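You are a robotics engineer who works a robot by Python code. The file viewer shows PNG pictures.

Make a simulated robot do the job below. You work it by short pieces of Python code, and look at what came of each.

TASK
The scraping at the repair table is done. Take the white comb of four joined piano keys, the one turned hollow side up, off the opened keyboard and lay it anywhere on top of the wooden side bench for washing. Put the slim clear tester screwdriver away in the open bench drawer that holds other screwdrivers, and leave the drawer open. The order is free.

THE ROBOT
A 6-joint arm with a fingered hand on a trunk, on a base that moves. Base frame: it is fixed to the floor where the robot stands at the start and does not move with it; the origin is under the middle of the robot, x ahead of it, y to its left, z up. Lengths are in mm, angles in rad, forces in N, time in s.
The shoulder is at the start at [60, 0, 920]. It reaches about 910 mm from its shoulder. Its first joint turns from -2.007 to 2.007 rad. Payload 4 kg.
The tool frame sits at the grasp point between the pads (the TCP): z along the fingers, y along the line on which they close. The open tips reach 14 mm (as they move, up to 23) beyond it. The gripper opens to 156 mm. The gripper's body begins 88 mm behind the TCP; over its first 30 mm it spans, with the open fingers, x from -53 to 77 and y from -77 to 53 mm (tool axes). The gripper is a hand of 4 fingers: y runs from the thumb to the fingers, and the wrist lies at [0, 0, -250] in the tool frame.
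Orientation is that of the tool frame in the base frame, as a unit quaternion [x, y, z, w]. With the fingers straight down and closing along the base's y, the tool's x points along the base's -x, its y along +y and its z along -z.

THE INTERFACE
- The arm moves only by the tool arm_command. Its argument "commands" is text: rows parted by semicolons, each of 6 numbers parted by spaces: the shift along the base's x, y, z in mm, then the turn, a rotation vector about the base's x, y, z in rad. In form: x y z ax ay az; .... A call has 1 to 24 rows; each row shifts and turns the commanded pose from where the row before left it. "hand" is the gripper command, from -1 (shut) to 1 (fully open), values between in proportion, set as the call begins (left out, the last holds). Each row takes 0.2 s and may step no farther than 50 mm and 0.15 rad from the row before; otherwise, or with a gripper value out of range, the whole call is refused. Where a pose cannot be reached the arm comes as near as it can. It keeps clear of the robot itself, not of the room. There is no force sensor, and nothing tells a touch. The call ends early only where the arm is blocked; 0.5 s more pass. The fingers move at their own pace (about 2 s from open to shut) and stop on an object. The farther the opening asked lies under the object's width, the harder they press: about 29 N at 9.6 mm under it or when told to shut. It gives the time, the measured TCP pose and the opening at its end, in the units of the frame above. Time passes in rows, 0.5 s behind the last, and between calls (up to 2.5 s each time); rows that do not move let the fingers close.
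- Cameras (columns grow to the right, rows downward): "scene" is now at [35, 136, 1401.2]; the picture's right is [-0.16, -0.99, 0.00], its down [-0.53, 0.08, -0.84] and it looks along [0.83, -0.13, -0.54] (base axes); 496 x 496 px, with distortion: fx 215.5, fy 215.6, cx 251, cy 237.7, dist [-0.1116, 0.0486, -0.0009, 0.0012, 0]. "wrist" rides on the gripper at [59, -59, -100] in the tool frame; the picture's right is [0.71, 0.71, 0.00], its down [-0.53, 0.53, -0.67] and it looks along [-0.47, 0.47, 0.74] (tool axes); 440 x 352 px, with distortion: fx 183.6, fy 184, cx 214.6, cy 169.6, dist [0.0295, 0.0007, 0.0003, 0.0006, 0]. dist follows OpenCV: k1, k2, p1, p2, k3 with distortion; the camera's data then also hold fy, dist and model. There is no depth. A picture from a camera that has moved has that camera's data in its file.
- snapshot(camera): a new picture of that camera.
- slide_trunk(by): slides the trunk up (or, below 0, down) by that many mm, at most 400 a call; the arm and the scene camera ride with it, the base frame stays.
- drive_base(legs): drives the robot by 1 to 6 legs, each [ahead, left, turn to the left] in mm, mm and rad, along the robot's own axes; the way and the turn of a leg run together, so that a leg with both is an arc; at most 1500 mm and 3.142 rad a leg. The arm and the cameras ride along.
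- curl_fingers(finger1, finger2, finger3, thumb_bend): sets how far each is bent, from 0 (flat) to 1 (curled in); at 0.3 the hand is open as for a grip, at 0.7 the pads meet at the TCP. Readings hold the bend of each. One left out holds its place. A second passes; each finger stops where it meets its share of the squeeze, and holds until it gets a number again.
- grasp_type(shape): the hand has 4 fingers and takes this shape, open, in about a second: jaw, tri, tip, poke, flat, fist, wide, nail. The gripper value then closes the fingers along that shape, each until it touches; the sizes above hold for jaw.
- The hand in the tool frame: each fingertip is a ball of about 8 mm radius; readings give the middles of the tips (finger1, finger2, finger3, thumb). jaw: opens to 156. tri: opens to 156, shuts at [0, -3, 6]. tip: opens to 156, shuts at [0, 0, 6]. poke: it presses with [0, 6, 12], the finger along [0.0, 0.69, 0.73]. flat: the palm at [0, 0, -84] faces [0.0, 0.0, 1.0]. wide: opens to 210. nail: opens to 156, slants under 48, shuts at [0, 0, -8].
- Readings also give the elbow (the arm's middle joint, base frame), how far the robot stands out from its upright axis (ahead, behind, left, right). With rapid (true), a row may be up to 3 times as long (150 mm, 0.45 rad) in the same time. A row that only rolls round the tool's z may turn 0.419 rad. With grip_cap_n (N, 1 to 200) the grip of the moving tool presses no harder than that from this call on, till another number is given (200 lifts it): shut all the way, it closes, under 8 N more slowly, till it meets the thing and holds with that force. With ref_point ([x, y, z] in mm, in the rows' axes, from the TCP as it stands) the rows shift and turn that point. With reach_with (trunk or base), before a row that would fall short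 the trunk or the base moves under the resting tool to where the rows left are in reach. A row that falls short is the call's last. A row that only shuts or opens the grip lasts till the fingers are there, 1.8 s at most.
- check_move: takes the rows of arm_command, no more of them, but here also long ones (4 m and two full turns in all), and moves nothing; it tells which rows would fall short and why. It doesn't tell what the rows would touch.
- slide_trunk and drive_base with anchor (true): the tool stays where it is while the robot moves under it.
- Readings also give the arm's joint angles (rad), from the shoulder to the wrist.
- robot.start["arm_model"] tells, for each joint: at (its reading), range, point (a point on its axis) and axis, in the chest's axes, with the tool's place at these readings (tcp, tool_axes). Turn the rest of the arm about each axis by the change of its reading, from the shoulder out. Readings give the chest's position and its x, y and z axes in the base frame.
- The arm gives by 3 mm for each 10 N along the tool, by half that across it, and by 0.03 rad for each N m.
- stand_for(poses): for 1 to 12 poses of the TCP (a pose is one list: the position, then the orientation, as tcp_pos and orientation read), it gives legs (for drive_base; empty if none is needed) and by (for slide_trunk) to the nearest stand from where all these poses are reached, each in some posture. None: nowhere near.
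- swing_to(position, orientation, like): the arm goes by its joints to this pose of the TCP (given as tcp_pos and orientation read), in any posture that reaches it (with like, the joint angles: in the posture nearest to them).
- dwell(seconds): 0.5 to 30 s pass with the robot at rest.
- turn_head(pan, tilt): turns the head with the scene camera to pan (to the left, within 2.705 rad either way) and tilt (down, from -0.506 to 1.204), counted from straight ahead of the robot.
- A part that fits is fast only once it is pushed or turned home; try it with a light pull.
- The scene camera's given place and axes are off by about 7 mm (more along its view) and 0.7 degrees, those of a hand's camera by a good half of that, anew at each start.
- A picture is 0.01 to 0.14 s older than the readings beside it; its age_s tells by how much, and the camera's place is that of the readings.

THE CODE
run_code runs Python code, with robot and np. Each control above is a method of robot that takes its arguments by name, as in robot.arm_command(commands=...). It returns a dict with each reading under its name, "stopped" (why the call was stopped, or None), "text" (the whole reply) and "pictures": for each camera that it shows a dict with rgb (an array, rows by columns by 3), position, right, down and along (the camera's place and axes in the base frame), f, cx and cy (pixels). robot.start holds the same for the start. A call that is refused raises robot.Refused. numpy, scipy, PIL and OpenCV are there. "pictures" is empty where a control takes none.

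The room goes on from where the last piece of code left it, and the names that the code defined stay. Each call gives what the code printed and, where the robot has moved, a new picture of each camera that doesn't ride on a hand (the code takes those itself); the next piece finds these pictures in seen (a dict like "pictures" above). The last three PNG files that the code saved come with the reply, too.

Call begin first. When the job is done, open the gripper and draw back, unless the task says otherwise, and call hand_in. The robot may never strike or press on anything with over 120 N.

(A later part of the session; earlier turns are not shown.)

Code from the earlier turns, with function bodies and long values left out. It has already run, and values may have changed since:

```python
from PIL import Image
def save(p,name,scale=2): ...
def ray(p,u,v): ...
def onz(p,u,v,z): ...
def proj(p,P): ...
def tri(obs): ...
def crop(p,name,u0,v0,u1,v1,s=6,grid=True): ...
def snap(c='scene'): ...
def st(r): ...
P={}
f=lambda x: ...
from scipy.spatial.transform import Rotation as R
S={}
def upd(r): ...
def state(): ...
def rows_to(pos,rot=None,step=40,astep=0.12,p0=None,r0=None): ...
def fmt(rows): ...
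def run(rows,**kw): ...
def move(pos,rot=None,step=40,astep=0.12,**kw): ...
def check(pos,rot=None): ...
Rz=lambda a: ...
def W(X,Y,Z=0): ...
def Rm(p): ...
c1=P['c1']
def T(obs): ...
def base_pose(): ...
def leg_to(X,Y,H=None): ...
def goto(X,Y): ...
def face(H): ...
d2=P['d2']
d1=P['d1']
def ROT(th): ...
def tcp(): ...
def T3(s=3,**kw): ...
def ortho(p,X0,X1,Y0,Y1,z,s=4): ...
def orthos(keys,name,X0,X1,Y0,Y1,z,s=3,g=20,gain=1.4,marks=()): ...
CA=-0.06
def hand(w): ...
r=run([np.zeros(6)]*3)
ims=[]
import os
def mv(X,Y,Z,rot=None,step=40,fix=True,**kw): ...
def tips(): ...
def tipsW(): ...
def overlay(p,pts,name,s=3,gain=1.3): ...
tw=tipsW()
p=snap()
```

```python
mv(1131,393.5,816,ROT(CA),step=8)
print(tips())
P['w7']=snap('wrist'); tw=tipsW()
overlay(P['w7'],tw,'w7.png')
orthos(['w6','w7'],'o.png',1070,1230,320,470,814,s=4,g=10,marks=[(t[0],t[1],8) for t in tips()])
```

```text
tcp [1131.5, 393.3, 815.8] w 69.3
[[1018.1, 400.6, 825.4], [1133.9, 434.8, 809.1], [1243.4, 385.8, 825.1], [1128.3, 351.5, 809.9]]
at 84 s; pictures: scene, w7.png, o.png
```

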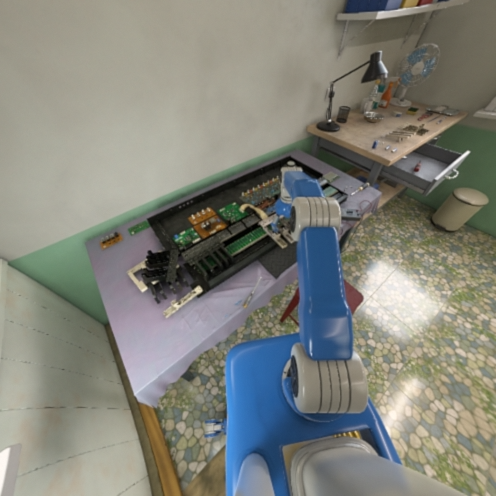

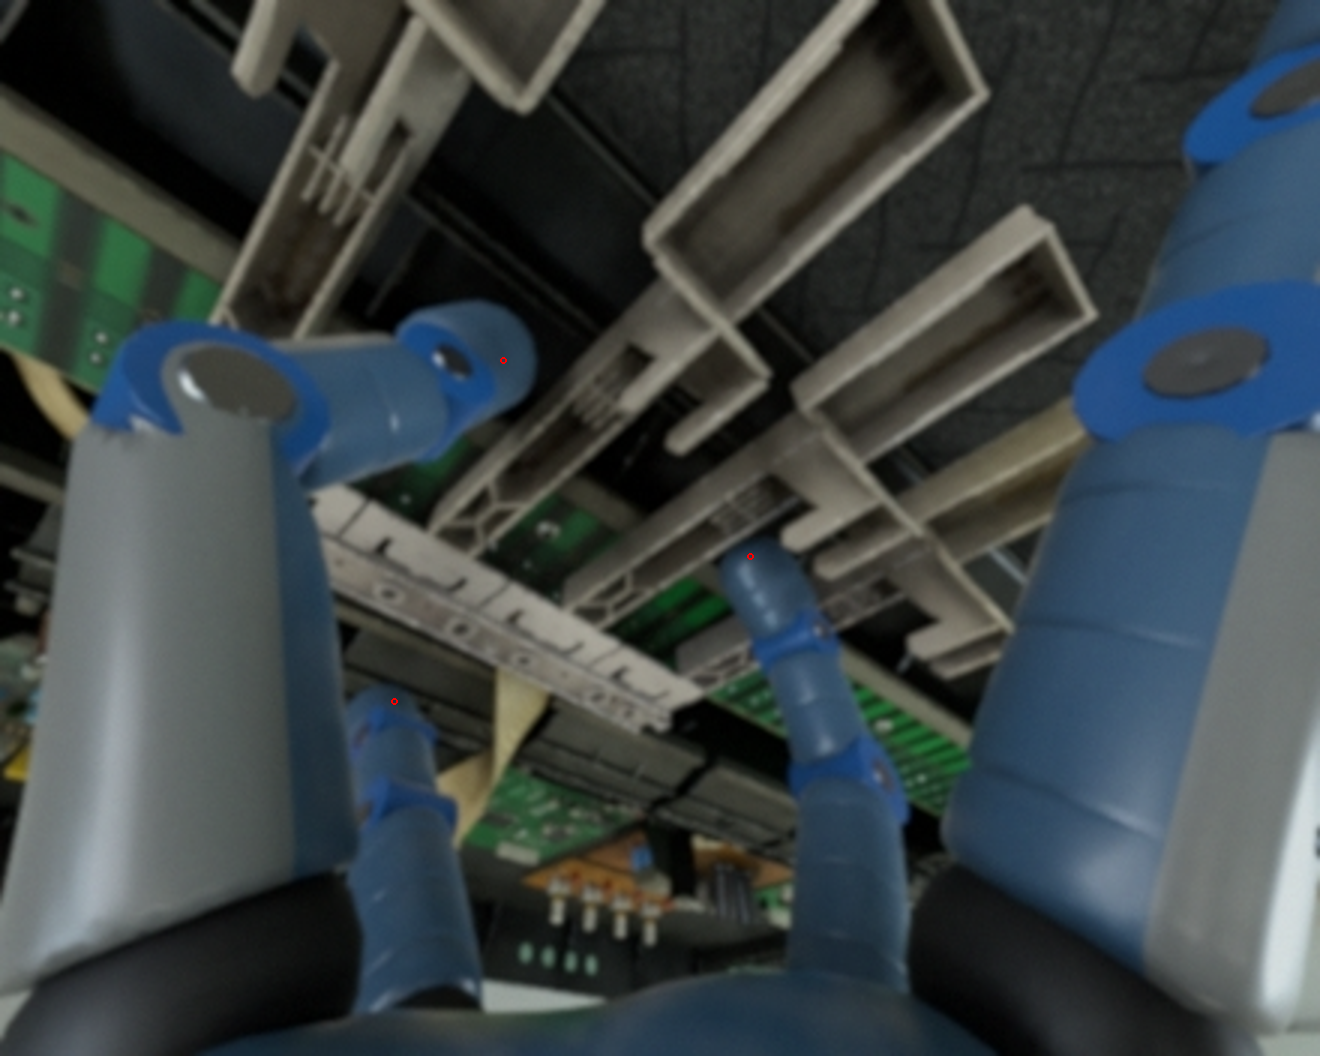

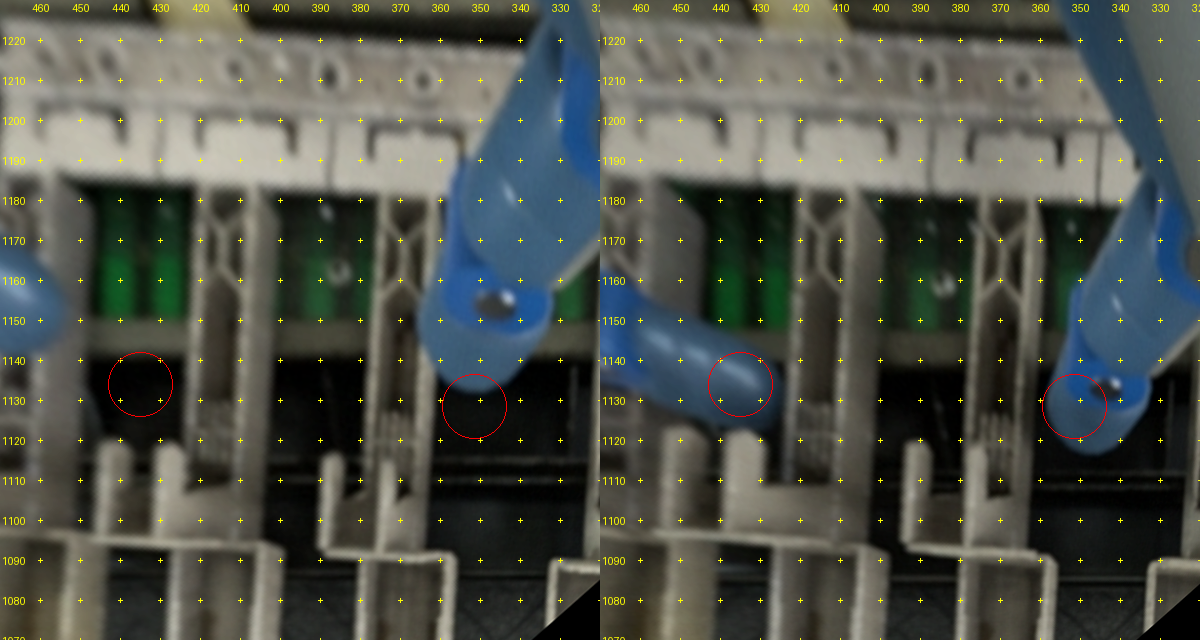

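```python
r=run([np.zeros(6)]*5,hand=hand(40),grip_cap_n=12); state(); print(S['gripper_width'],tips(),S['bend'])
P['w8']=snap('wrist'); save(P['w8'],'w8.png',2)
if 50<S['gripper_width']<66:
    r=run([np.array([0,0,4,0,0,0])]*3+[np.array([0,0,7,0,0,0])]*3); state(); print(tcp(),S['gripper_width'])
    P['w9']=snap('wrist'); save(P['w9'],'w9.png',2)
```

```text
55.2 [[1035.6, 400.1, 812.9], [1133.5, 427.2, 810.5], [1226.5, 387.2, 812.3], [1130.0, 358.6, 809.4]] [0.2, 0.57, 0.21, 0.56]
[1131.3, 394.1, 848.1] 55.1
at 88 s; pictures: scene, w8.png, w9.png
```

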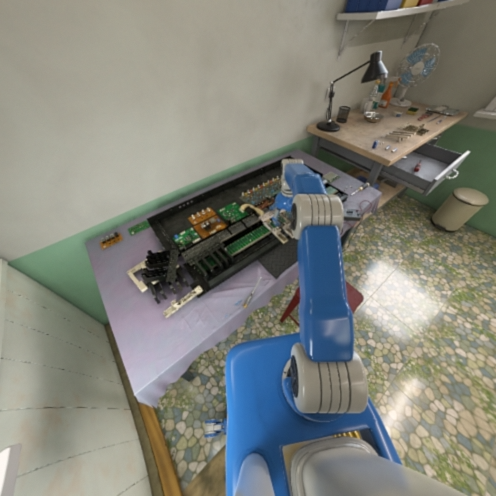

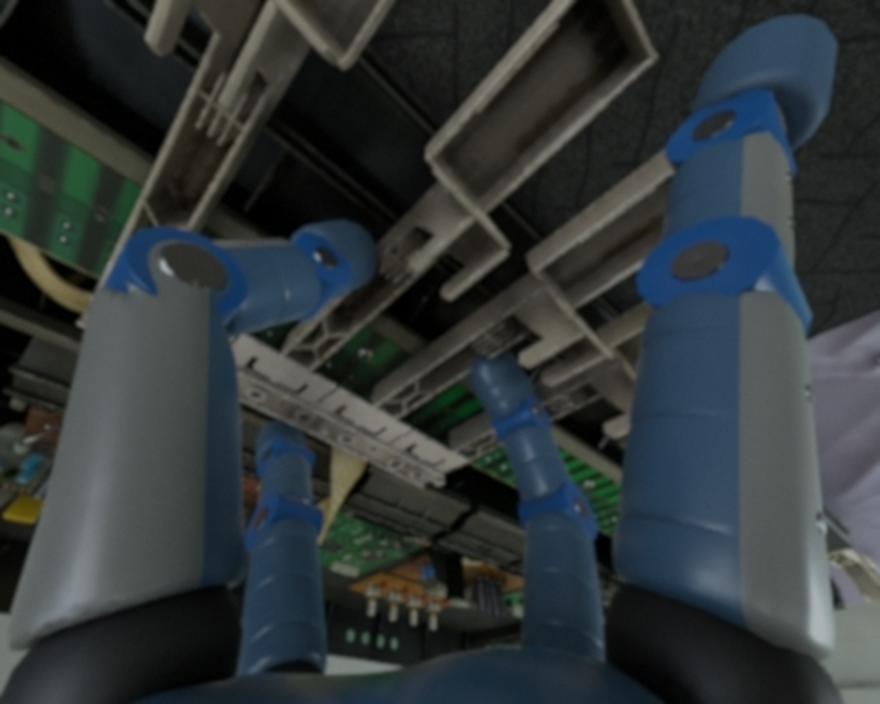

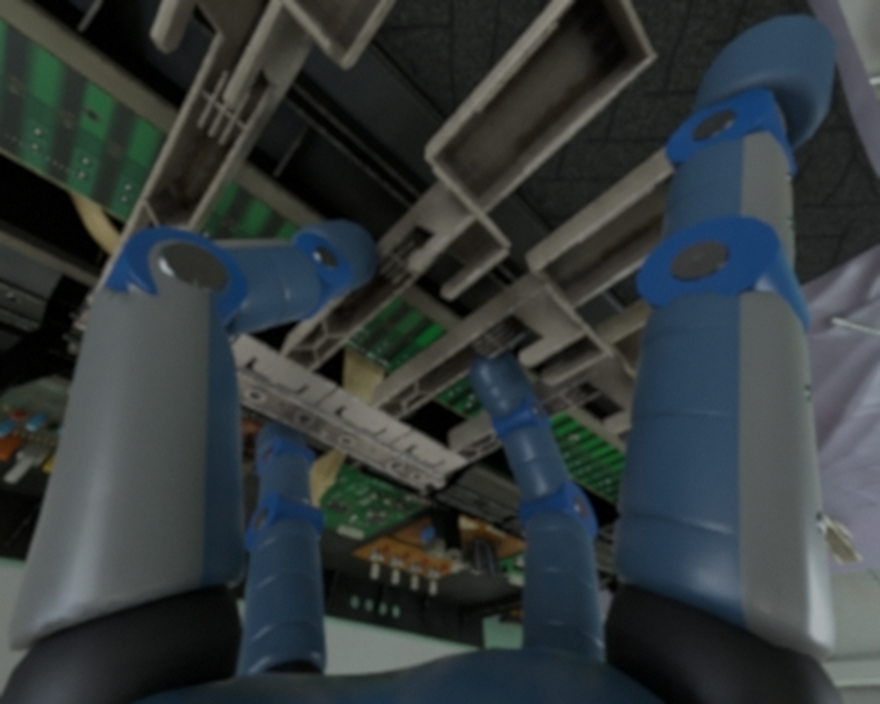

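```python
mv(1131,394,960,step=20,fix=False)
P['w10']=snap('wrist'); save(P['w10'],'w9.png',2)
mv(900,530,1080,step=25,fix=False)
a1=P['a1'];a2=P['a2']
print('bench corner',T([(a2,22/2,638/2),(c1,861/2,439/2),(d1,914/2,375/2)]))
print('bench back corner',T([(c1,732/2,347/2),(d1,735/2,272/2)]))
print('drawer front R top',T([(a1,679/2,468/2),(a2,270/2,489/2),(d2,469,151)]))
print('drawer front L top',T([(a1,551/2,510/2),(a2,160/2,614/2),(d2,434,183)]))
crop(d2,'c0.png',330,70,490,210,6)
```

```text
tcp [1130.9, 395.5, 959.3] w 55.1
tcp [901.2, 528.6, 1080.5] w 55.1
bench corner ([1067.8, -418.3, 869.6], [17.2, 9.8, 7.9])
bench back corner ([1725.2, -423.2, 881.6], [3.3, 3.3])
drawer front R top ([820.8, -1049.1, 856.9], [5.2, 12.8, 8.1])
drawer front L top ([825.2, -523.8, 839.2], [14.1, 8.1, 6.3])
at 95 s; pictures: scene, w9.png, c0.png
```

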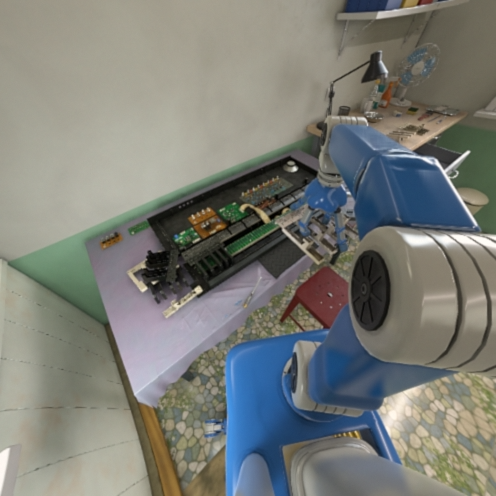

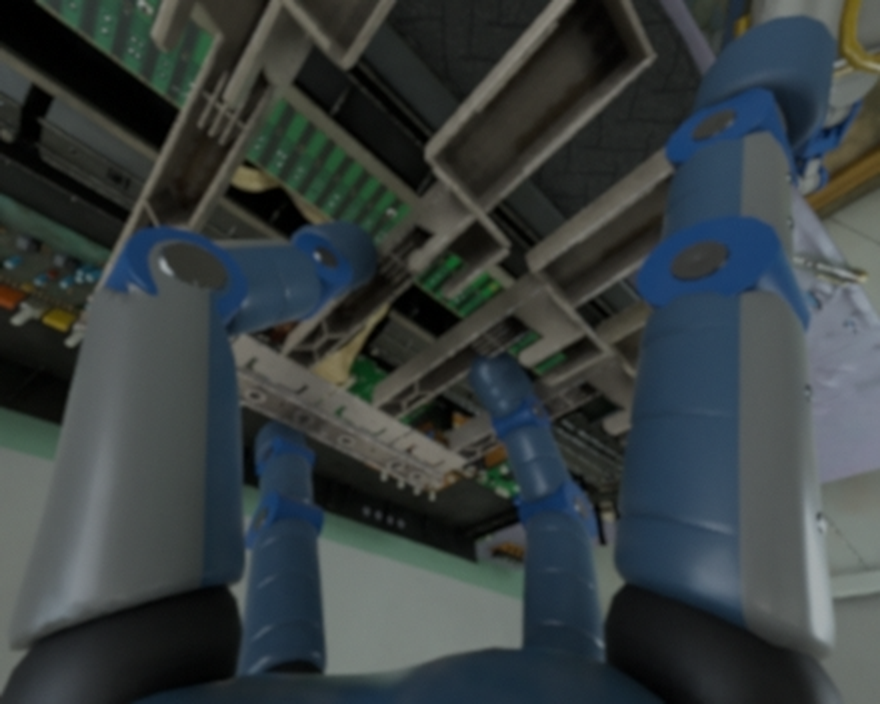

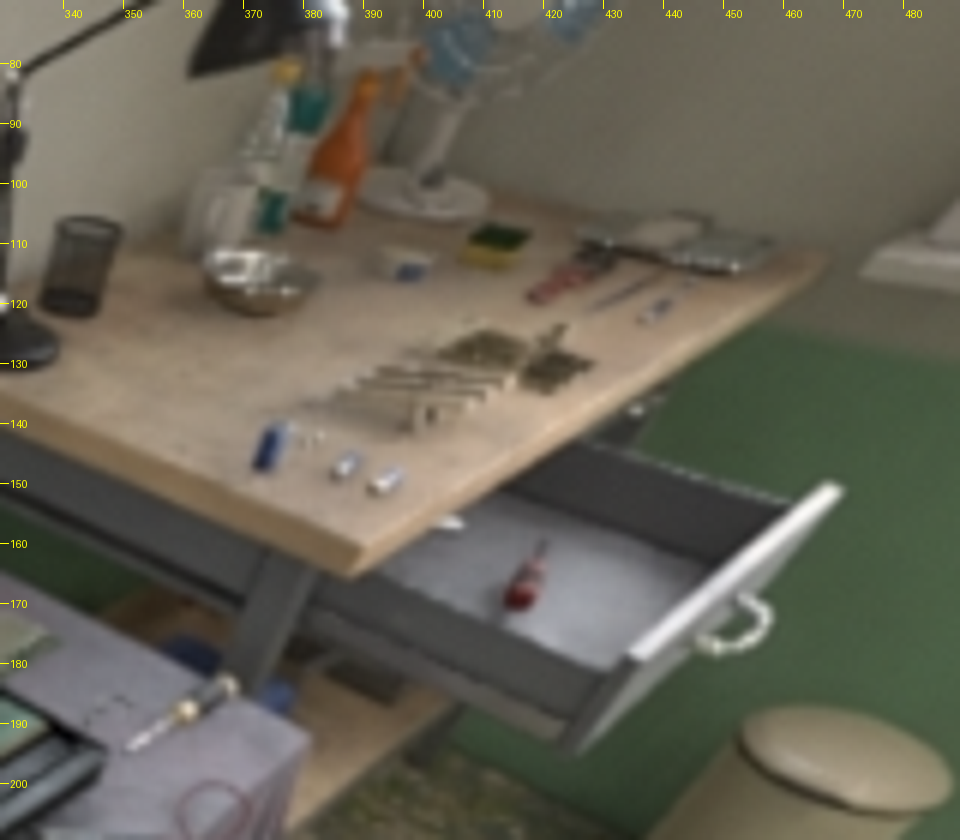

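```python
goto(220,815); goto(220,-600)
print(S['gripper_width'],tcp())
P['w11']=snap('wrist'); save(P['w11'],'w9.png',2)
r=robot.turn_head(pan=0.3,tilt=0.6); P['e1']=snap(); save(P['e1'],'a1.png')
```

```text
None ([211.8, 819.2], -0.519)
None ([219.5, -583.9], -0.527)
55.0 [519.4, -874.7, 1080.3]
at 116 s; pictures: scene, w9.png, a1.png
```

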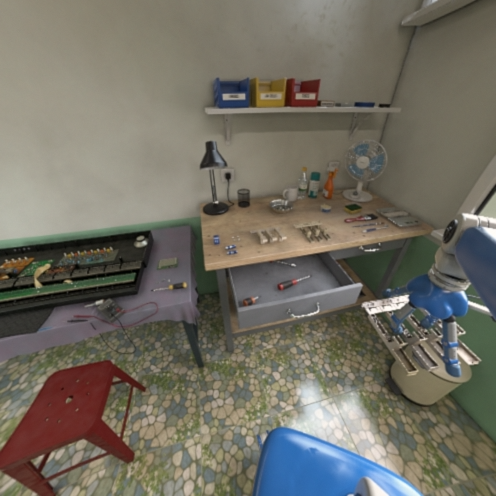

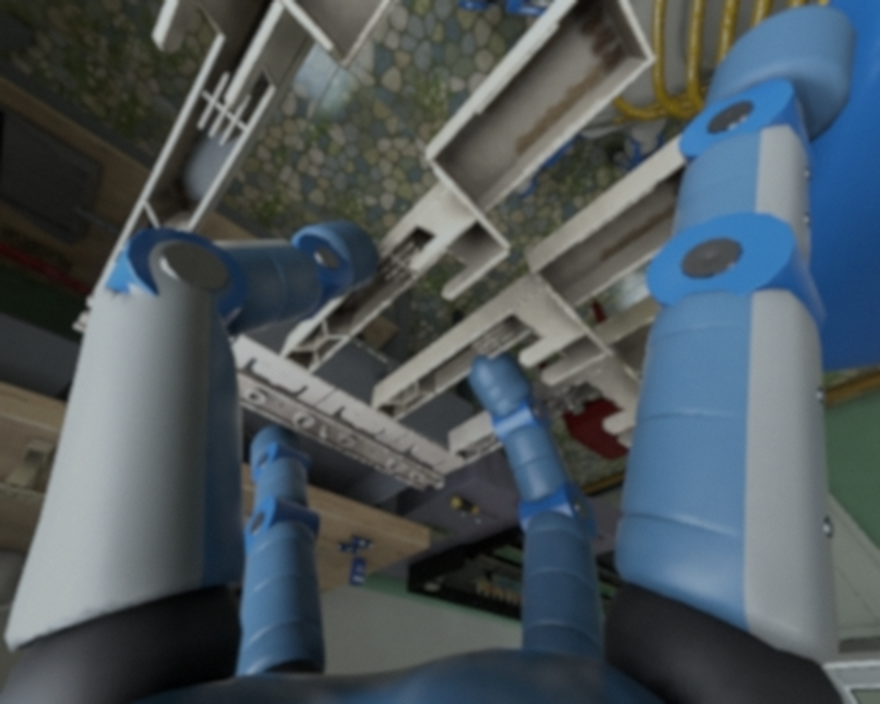

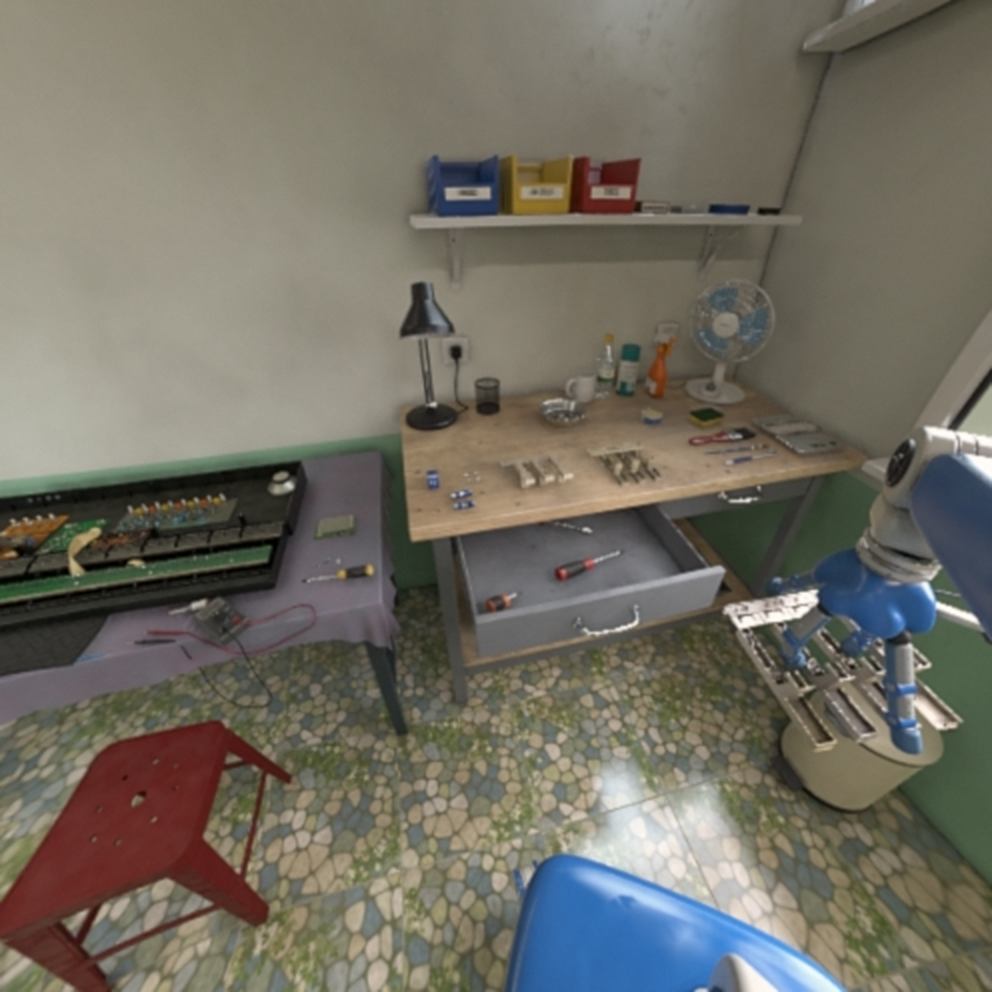

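```python
upd(robot.slide_trunk(by=250)); st(S)
P['e2']=snap(); save(P['e2'],'a1.png')
orthos(['e1','e2'],'o.png',750,1800,-1800,-350,890,s=0.65,g=100,gain=1.1)
```

```text
{'t': 119.3, 'stopped': None, 'tcp_pos': [91.9, -1011.2, 1329.0], 'orientation': [0.258, 0.966, -0.001, 0.002], 'gripper_width': 54.3, 'joint angles': [0.271, -0.087, 0.0, 1.843, 0.002, 1.382, -2.295], 'robot x, y, heading': [-58.1, -619.7, -0.976], 'chest position': [-56.6, -620.6, 1295.8], 'elbow': [-21.4, -678.7, 1608.9]}
at 119 s; pictures: scene, a1.png, o.png
```

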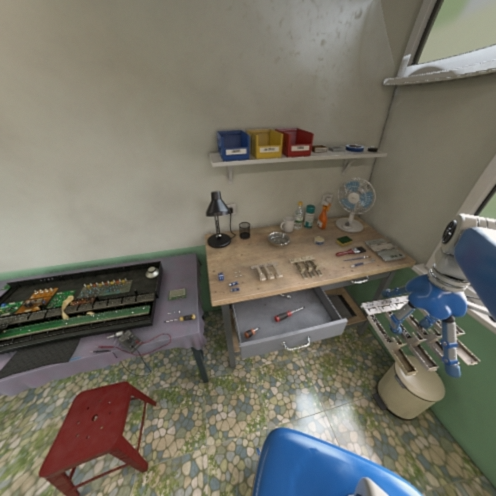

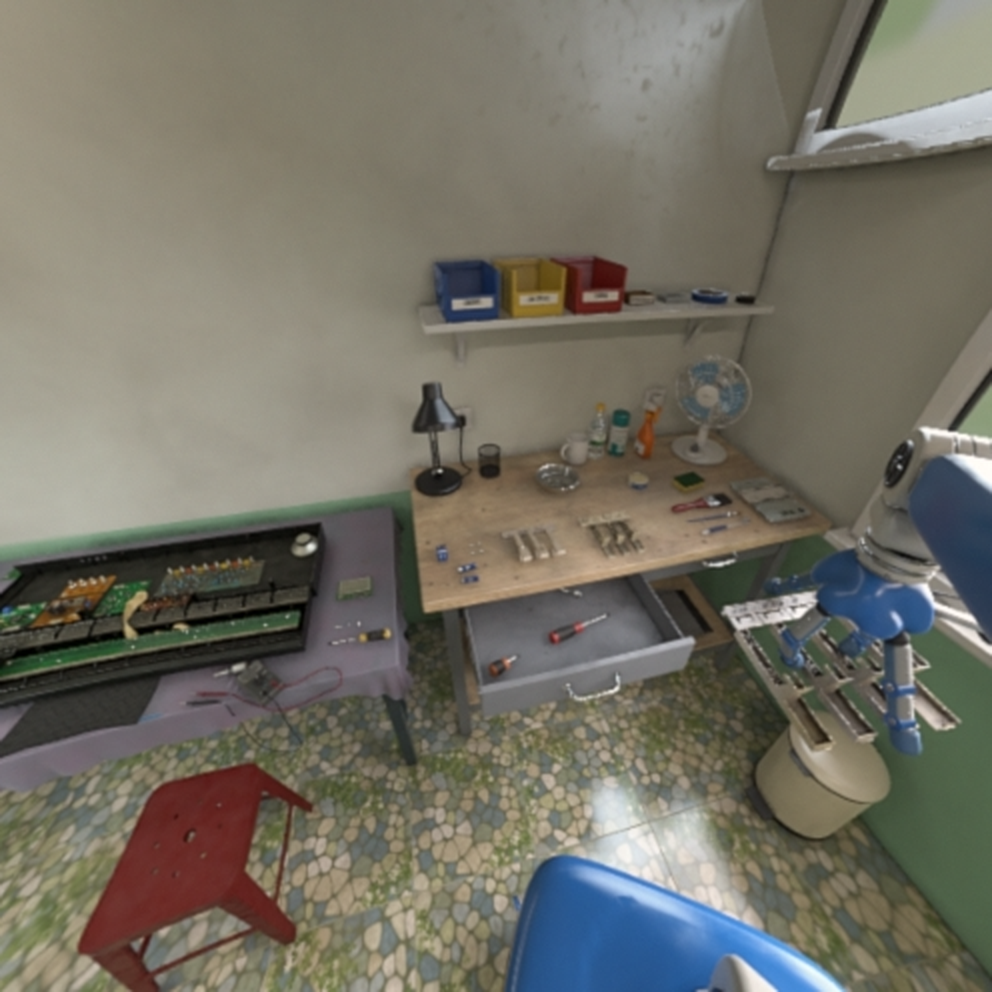

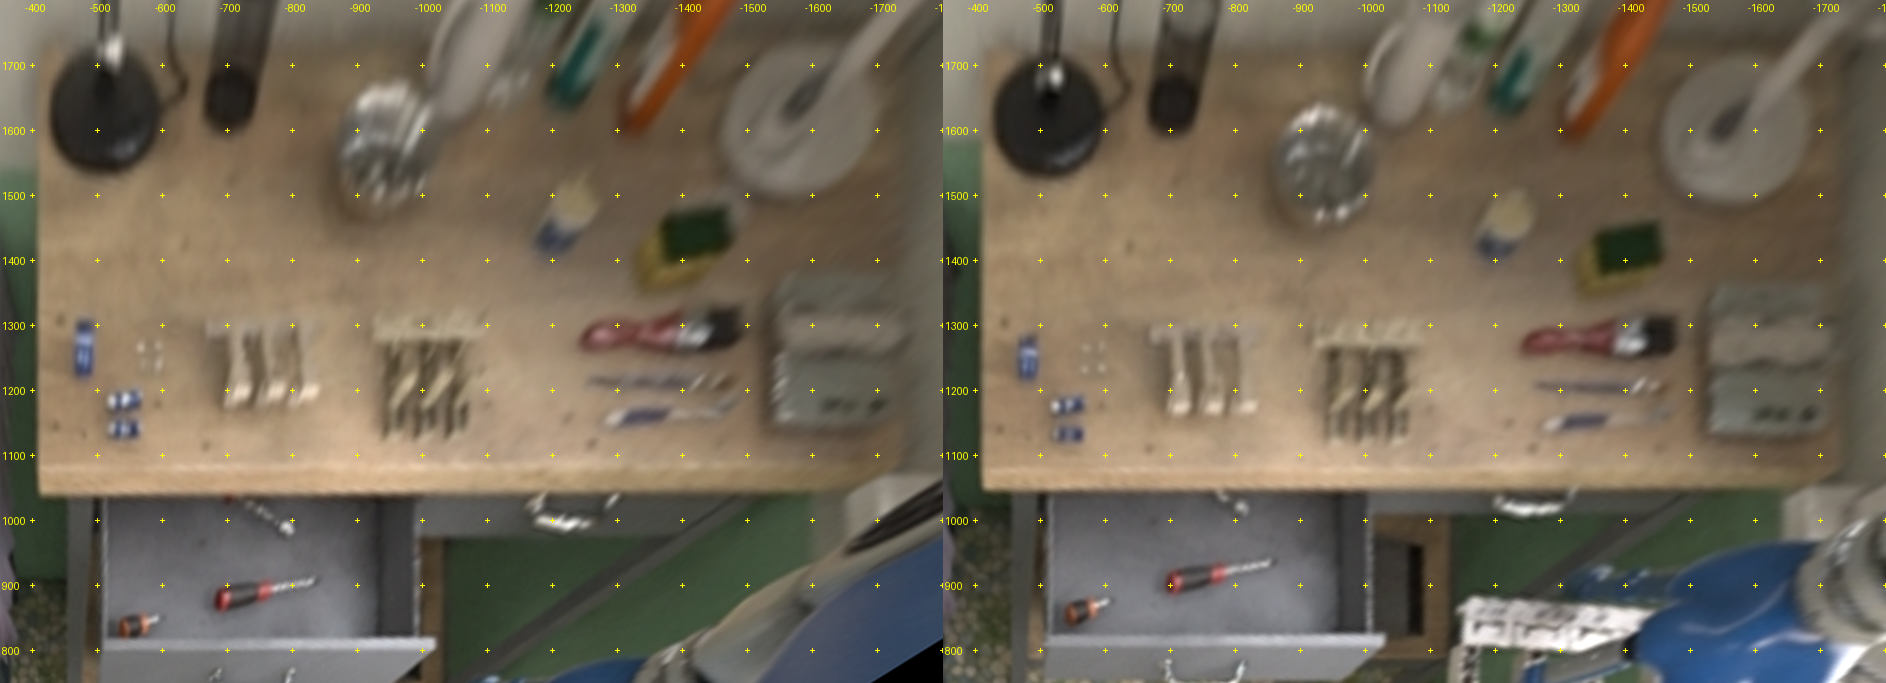

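```python
mv(540,-930,1150,step=30,fix=False)
state()
rows=[np.array([0,0,0,0,0,-0.15])]*24+[np.array([0,0,0,0,0,-0.15])]*7
r=run(rows); st(r)
P['w12']=snap('wrist'); save(P['w12'],'w8.png',2)
mv(560,-950,950,step=30,fix=False)
P['w13']=snap('wrist'); save(P['w13'],'w9.png',2)
```

```text
tcp [541.7, -930.2, 1151.5] w 54.2
{'t': 129.5, 'stopped': None, 'tcp_pos': [87.3, -1073.1, 1150.6], 'orientation': [-0.528, 0.849, 0.002, 0.002], 'gripper_width': 54.0, 'joint angles': [0.328, 0.272, 0.0, 1.95, 0.003, 0.925, 2.293], 'robot x, y, heading': [-58.1, -619.7, -0.976], 'chest position': [-56.8, -620.0, 1293.8], 'elbow': [7.6, -784.1, 1584.1]}
tcp [559.9, -948.4, 949.8] w 54.0
at 132 s; pictures: scene, w8.png, w9.png
```

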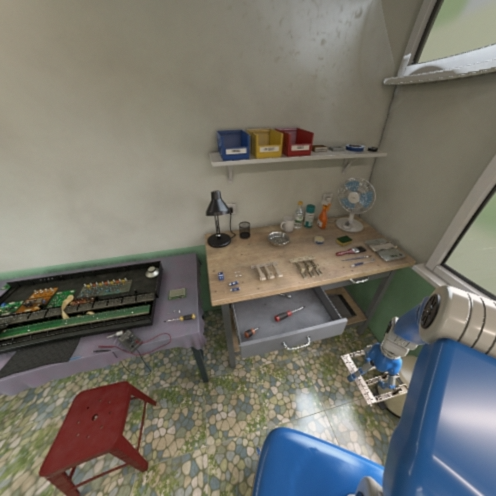

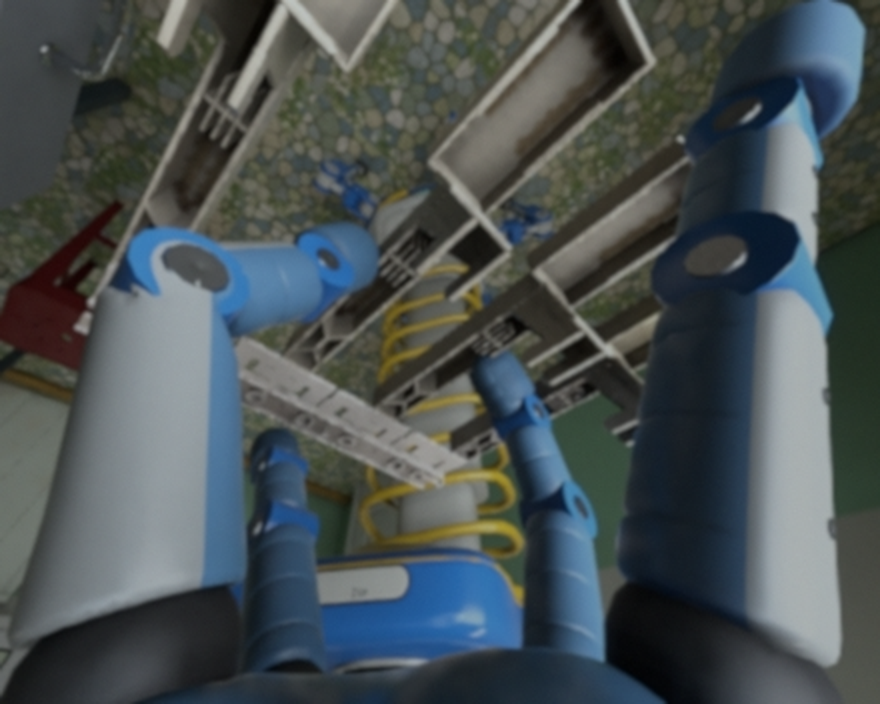

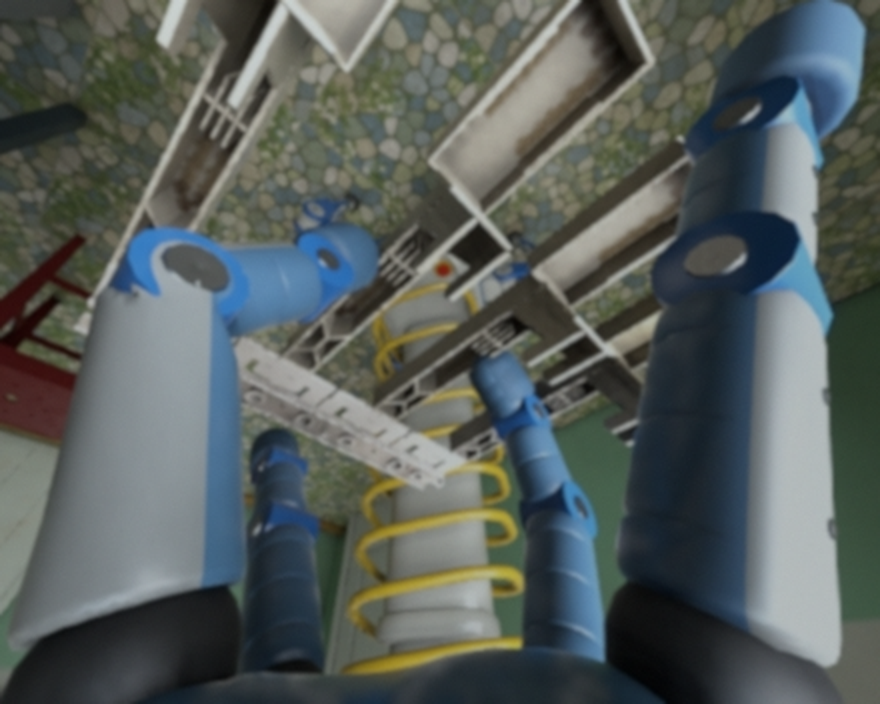

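```python
def ony(p,u,v,y):
    o,r=ray(p,u,v); return o+r*(y-o[1])/r[1]
print('col top',ony(P['b3'],345/2,565/2,0), [ony(P['b3'],u/2,v/2,0) for u,v in[(260,545),(440,575)]])
zc=ony(P['b3'],345/2,565/2,0)[2]
print([np.round(onz(P['b3'],u/2,v/2,zc)) for u,v in[(258,545),(325,482),(438,570),(390,640)]])
x,y,h=S['robot x, y, heading']
Rb=Rz(-h)
def body(p): return np.round(Rb.apply(np.array(p)-np.array([x,y,0])))
def hitx(p,u,v,xx):
    o,r=ray(p,u,v); o=Rb.apply(o-np.array([x,y,0])); r=Rb.apply(r); return np.round(o+r*(xx-o[0])/r[0])
print('cam',body(P['w13']['position']))
for xx in(-150,):
    print([hitx(P['w13'],u/2,v/2,xx).tolist() for u,v in[(385,600),(495,600),(350,610),(522,580),(445,270)]])
for xx in (180,220,260):
    print('deck',[hitx(P['w12'],u/2,v/2,xx).tolist() for u,v in[(400,553),(490,560),(520,600),(400,655)]])
print('deck top corner',T([(P['b1'],575/2,523/2),(P['b2'],715/2,810/2)]),tri([(P['b1'],575/2,523/2),(P['b2'],715/2,810/2)]))
e1,e2=P['e1'],P['e2']
print('lamp top',T([(e1,422/2,283/2),(e2,432/2,383/2),(c1,881/2,212/2),(d1,964/2,97/2)]))
print('lamp rim L',T([(e1,400/2,335/2),(e2,413/2,430/2)]),'R',T([(e1,455/2,331/2),(e2,458/2,426/2)]))
print('shelf',T([(e1,413/2,221/2),(e2,424/2,327/2),(c1,821/2,155/2)]))
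print('bench corner',T([(e1,411/2,533/2),(e2,423/2,606/2),(c1,861/2,434/2),(d1,914/2,372/2)]))
print('drawer FL',T([(e1,474/2,618/2),(e2,481/2,688/2),(d2,435,179)]),'FR',T([(e1,723/2,568/2),(e2,692/2,638/2),(d2,469,151)]))
print('handle',T([(e1,610/2,632/2),(e2,595/2,696/2)]))
```

```text
col top [ -95.22643486    0.         1345.80844072] [array([ -85.70856268,    0.        , 1449.82484465]), array([-140.31570242,    0.        , 1031.13220919])]
[array([ -72.,  -65., 1346.]), array([-137.,  -52., 1346.]), array([-127.,   58., 1346.]), array([ -71.,   57., 1346.])]
cam [ 564. -159. 1050.]
[[-150.0, 112.0, 876.0], [-150.0, -76.0, 887.0], [-150.0, 174.0, 886.0], [-150.0, -123.0, 862.0], [-150.0, -25.0, -129.0]]
deck [[180.0, -30.0, 1127.0], [180.0, -113.0, 1140.0], [180.0, -133.0, 1169.0], [180.0, -35.0, 1198.0]]
deck [[220.0, -44.0, 1141.0], [220.0, -118.0, 1152.0], [220.0, -135.0, 1178.0], [220.0, -48.0, 1204.0]]
deck [[260.0, -58.0, 1155.0], [260.0, -123.0, 1164.0], [260.0, -138.0, 1187.0], [260.0, -62.0, 1210.0]]
deck top corner ([100.5, 237.9, 1027.3], [8.9, 8.9]) (array([ 193.07825917,  171.4630558 , 1027.3079685 ]), [8.9, 8.9])
lamp top ([1413.9, -508.4, 1347.0], [6.6, 6.4, 6.0, 7.3])
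lamp rim L ([1358.5, -445.2, 1237.8], [1.6, 1.6]) R ([1346.2, -568.0, 1240.8], [3.1, 3.1])
shelf ([1693.8, -509.7, 1449.5], [9.0, 35.2, 29.3])
bench corner ([1072.7, -412.4, 886.8], [3.1, 2.8, 6.4, 4.2])
drawer FL ([830.8, -512.4, 862.5], [2.8, 3.1, 2.6]) FR ([826.0, -1039.4, 868.2], [1.1, 3.0, 2.1])
handle ([792.2, -778.6, 784.3], [1.6, 1.6])
at 132 s; pictures: none, as the robot has not moved
```

```python
def arc(da,dz=0,dr=0,n=None):
    state()
    x,y,h=S['robot x, y, heading']; c=np.array([x+60*np.cos(h),y+60*np.sin(h),0])
    p=np.array(S['tcp_pos']); v=p-c; rad=np.linalg.norm(v[:2]); a0_=np.arctan2(v[1],v[0])
    n=n or int(np.ceil(max(abs(da)*rad/35,abs(da)/0.12,abs(dz)/30,1)))
    rows=[];prev=p
    for i in range(1,n+1):
        a=a0_+da*i/n; rr=rad+dr*i/n; q=np.array([c[0]+rr*np.cos(a),c[1]+rr*np.sin(a),p[2]+dz*i/n]); rows.append(np.r_[q-prev,0,0,da/n]); prev=q
    r=run(rows); state(); print(tcp(),S['joint angles']); return r
arc(-1.3)
P['w14']=snap('wrist')
x,y,h=S['robot x, y, heading']; Rb=Rz(-h)
B=lambda p: Rb.inv().apply(np.array(p,float))+np.array([x,y,0])
overlay(P['w14'],[B([xx,0,z]) for xx in(-200,-100,0,100,200) for z in (0,400,600,800,900)],'w9.png',gain=1.1)
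print(body(P['w14']['position']))
```

```text
[23.4, -985.5, 951.3] [1.621, 0.778, 0.0, 1.861, 0.009, 0.503, 2.297]
[  39. -526. 1050.]
at 137 s; pictures: scene, w9.png
```

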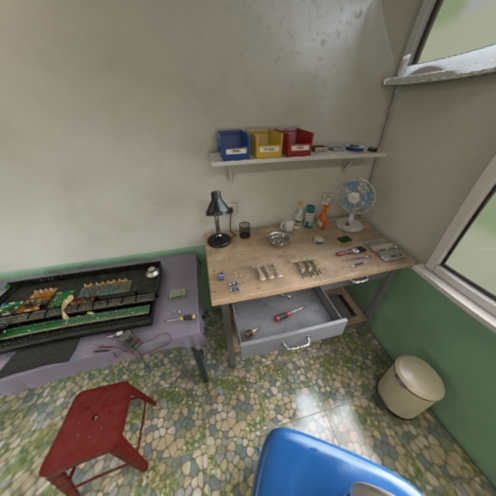

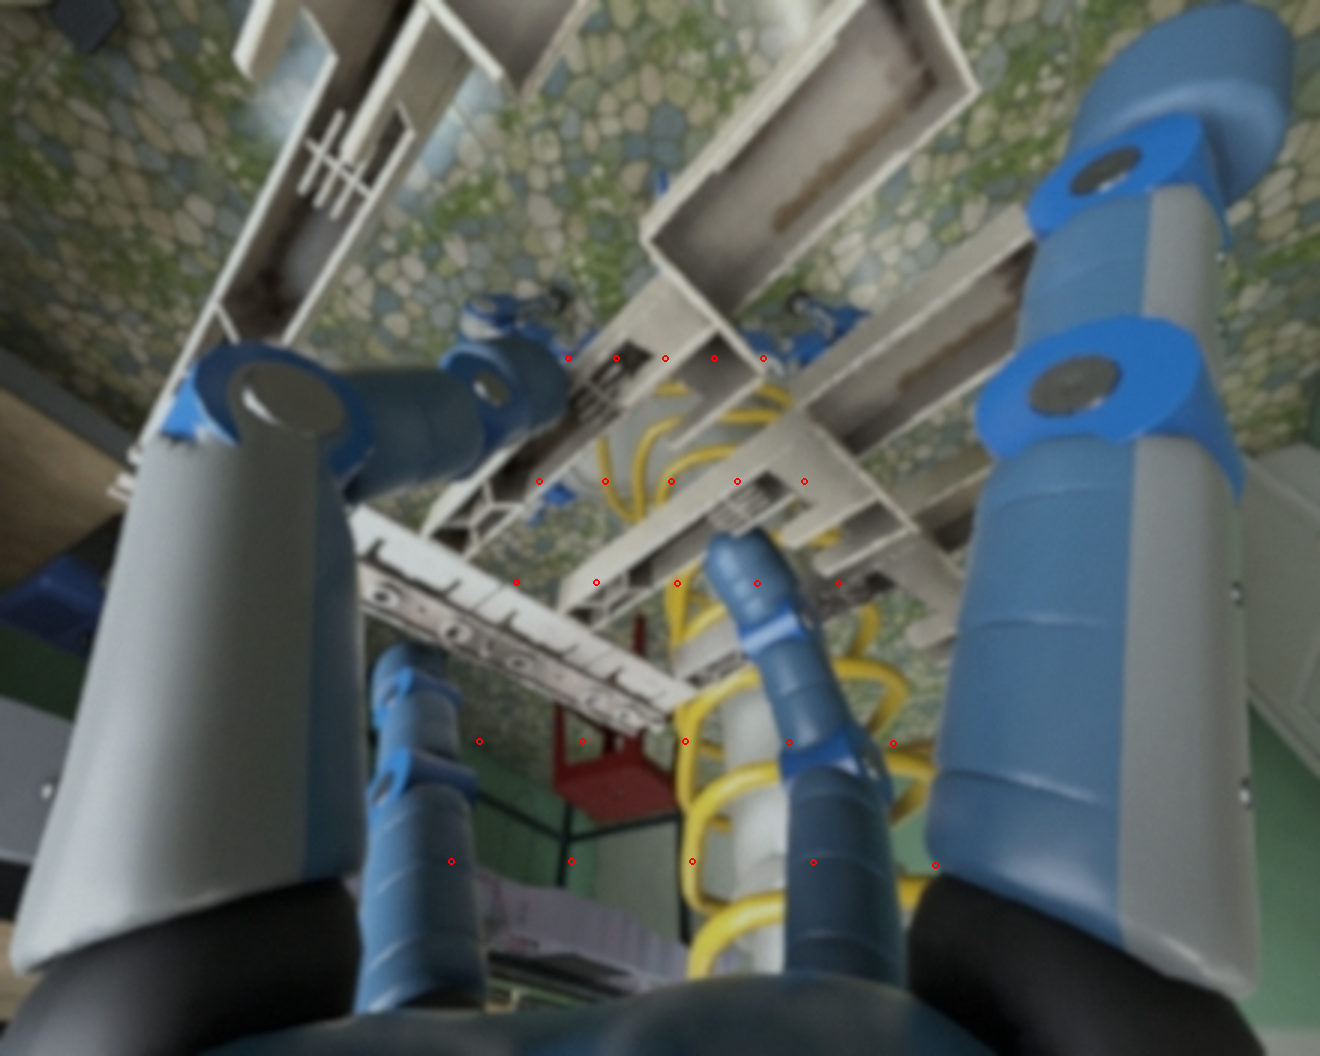

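```python
mv(23,-985,1200,step=30,fix=False)
arc(1.6,dr=-50)
state(); print(S['joint angles'])
q6=S['joint angles'][-1]
n=int(np.ceil(abs(q6)/0.14)); run([np.array([0,0,0,0,0,q6/n])]*n); state(); st(S)
face(0); goto(480,-725)
r=robot.turn_head(pan=-0.15,tilt=0.8); P['f1']=snap(); save(P['f1'],'a1.png'); state(); print(tcp(),S['gripper_width'])
```

```text
tcp [24.2, -987.8, 1198.8] w 54.8
[602.9, -818.6, 1197.9] [0.014, 0.122, 0.0, 1.991, -0.002, 1.031, 2.309]
[0.014, 0.122, 0.0, 1.991, -0.002, 1.031, 2.309]
{'t': 150.7, 'stopped': None, 'tcp_pos': [191.4, -999.0, 1197.8], 'orientation': [0.959, 0.285, -0.003, 0.002], 'gripper_width': 54.8, 'joint angles': [0.012, 0.122, 0.0, 1.993, -0.009, 1.026, 0.007], 'robot x, y, heading': [-58.1, -619.7, -0.976], 'chest position': [-56.9, -619.9, 1293.8], 'elbow': [15.9, -733.4, 1598.6]}
None ([218.2, -586.0], 0.002)
None ([477.2, -725.1], -0.001)
[929.6, -728.5, 1199.0] 54.1
at 161 s; pictures: scene, a1.png
```

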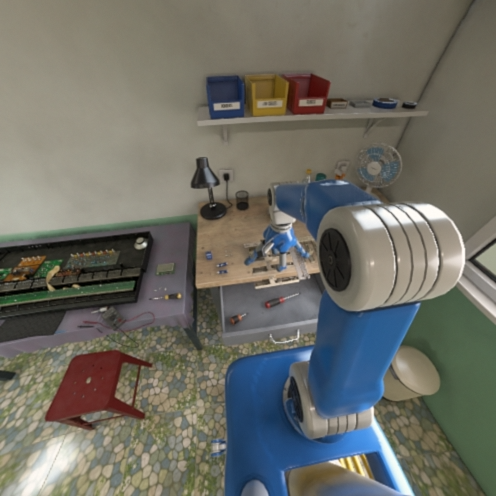

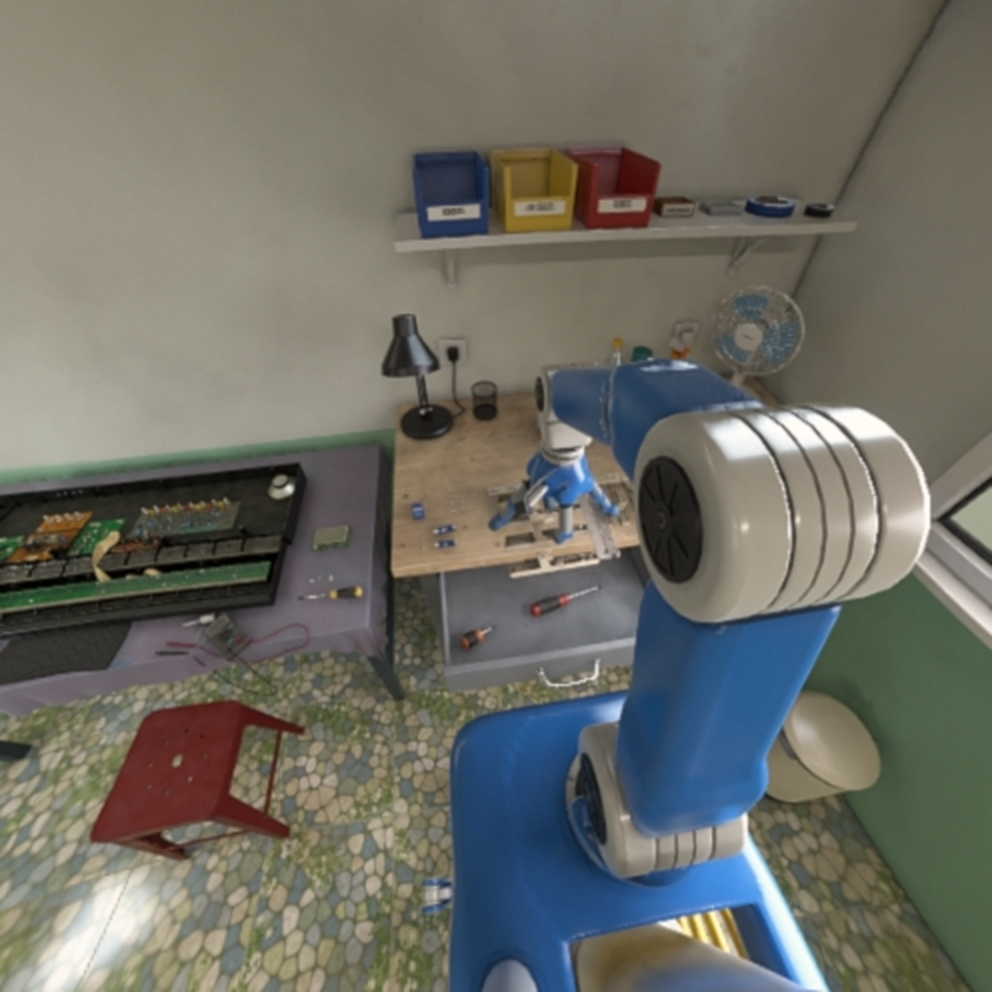

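```python
upd(robot.slide_trunk(by=-90)); st(S)
goto(715,-730); state(); print(tcp())
P['f2']=snap(); save(P['f2'],'a1.png')
P['w15']=snap('wrist'); save(P['w15'],'w9.png',2)
print(check(W(1410,-730,905),ROT(-np.pi/2)))
```

```text
{'t': 162.7, 'stopped': None, 'tcp_pos': [523.9, -1058.5, 1108.2], 'orientation': [0.847, 0.531, -0.001, 0.002], 'gripper_width': 54.1, 'joint angles': [0.01, 0.124, 0.0, 1.997, -0.007, 1.019, 0.0], 'robot x, y, heading': [118.8, -860.1, -0.446], 'chest position': [118.6, -859.1, 1206.8], 'elbow': [237.7, -919.4, 1511.7]}
None ([715.8, -728.2], -0.003)
[1167.8, -733.6, 1108.9]
every row is in reach
fingertips at the last pose, as now bent (base frame): [[1001.0, -1176.0, 903.0], [990.0, -1281.0, 898.0], [916.0, -1355.0, 903.0], [929.0, -1251.0, 898.0]]
at 167 s; pictures: scene, a1.png, w9.png
```

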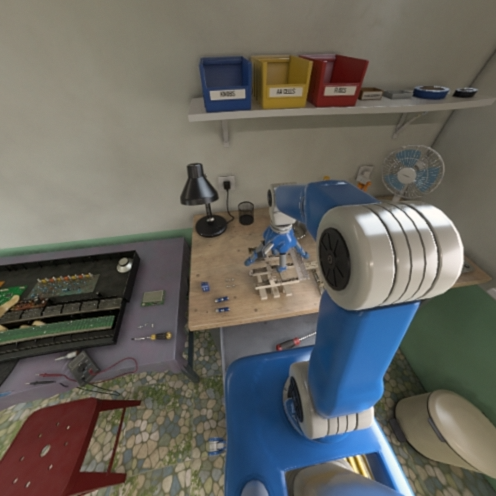

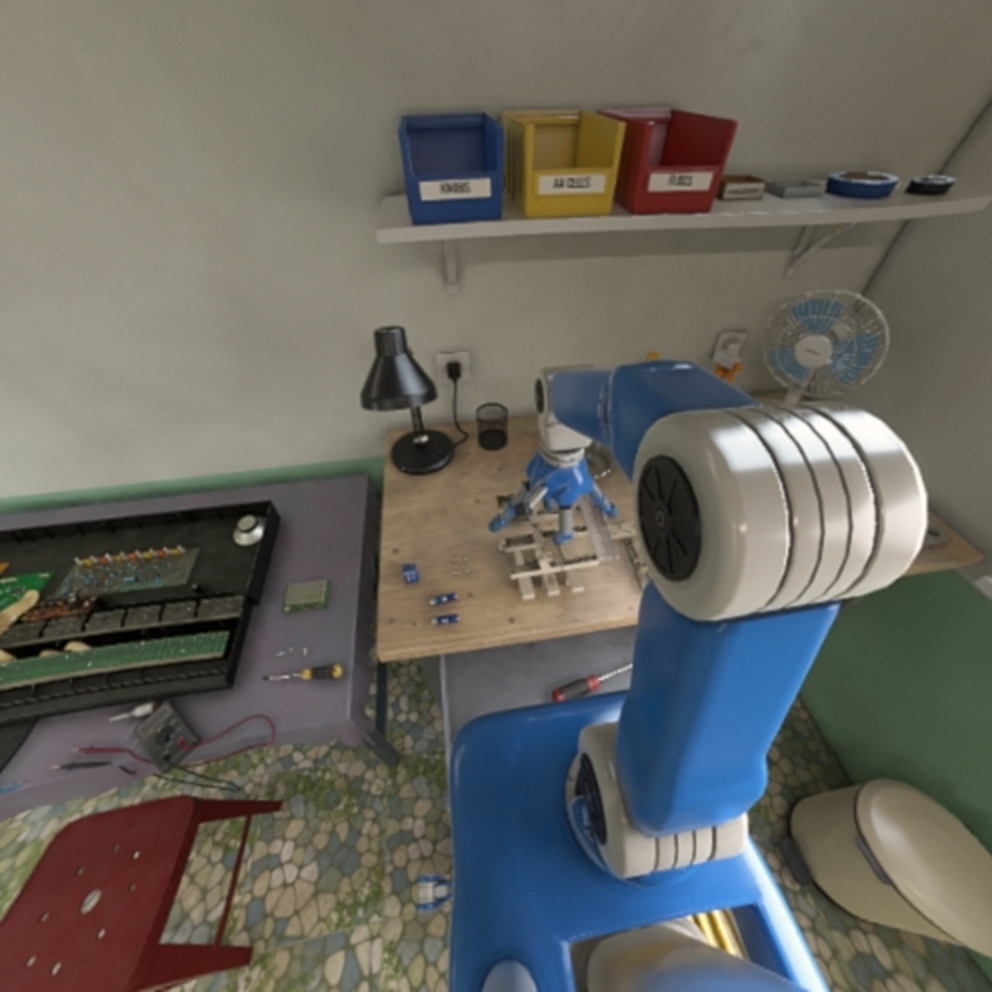

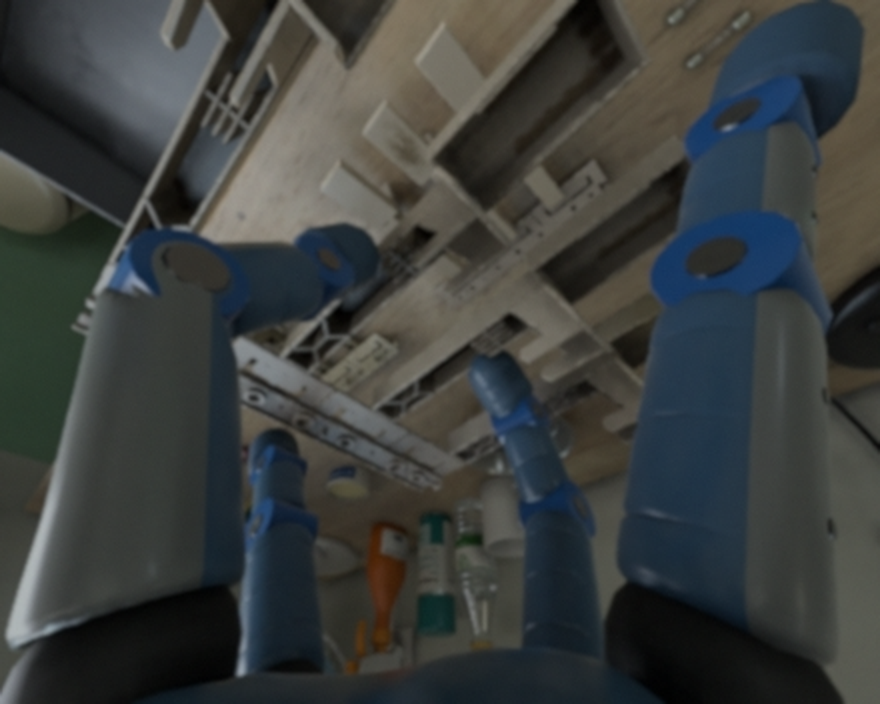

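```python
mv(1290,-730,1020,ROT(-np.pi/2),step=25,fix=False)
P['w16']=snap('wrist'); save(P['w16'],'w8.png',3)
mv(1405,-730,985,ROT(-np.pi/2),step=25,fix=False); print(S['joint angles'])
P['w17']=snap('wrist'); save(P['w17'],'w9.png',3)
P['f3']=snap()
orthos(['f2','f3'],'o.png',1050,1750,-1000,-380,888,s=1.3,g=50,gain=1.1)
```

```text
tcp [1289.2, -730.6, 1018.8] w 53.3
tcp [1406.4, -730.8, 986.0] w 53.2
[0.003, 1.065, 0.0, 0.866, 0.002, 1.206, -0.005]
at 174 s; pictures: scene, w8.png, w9.png, o.png
```

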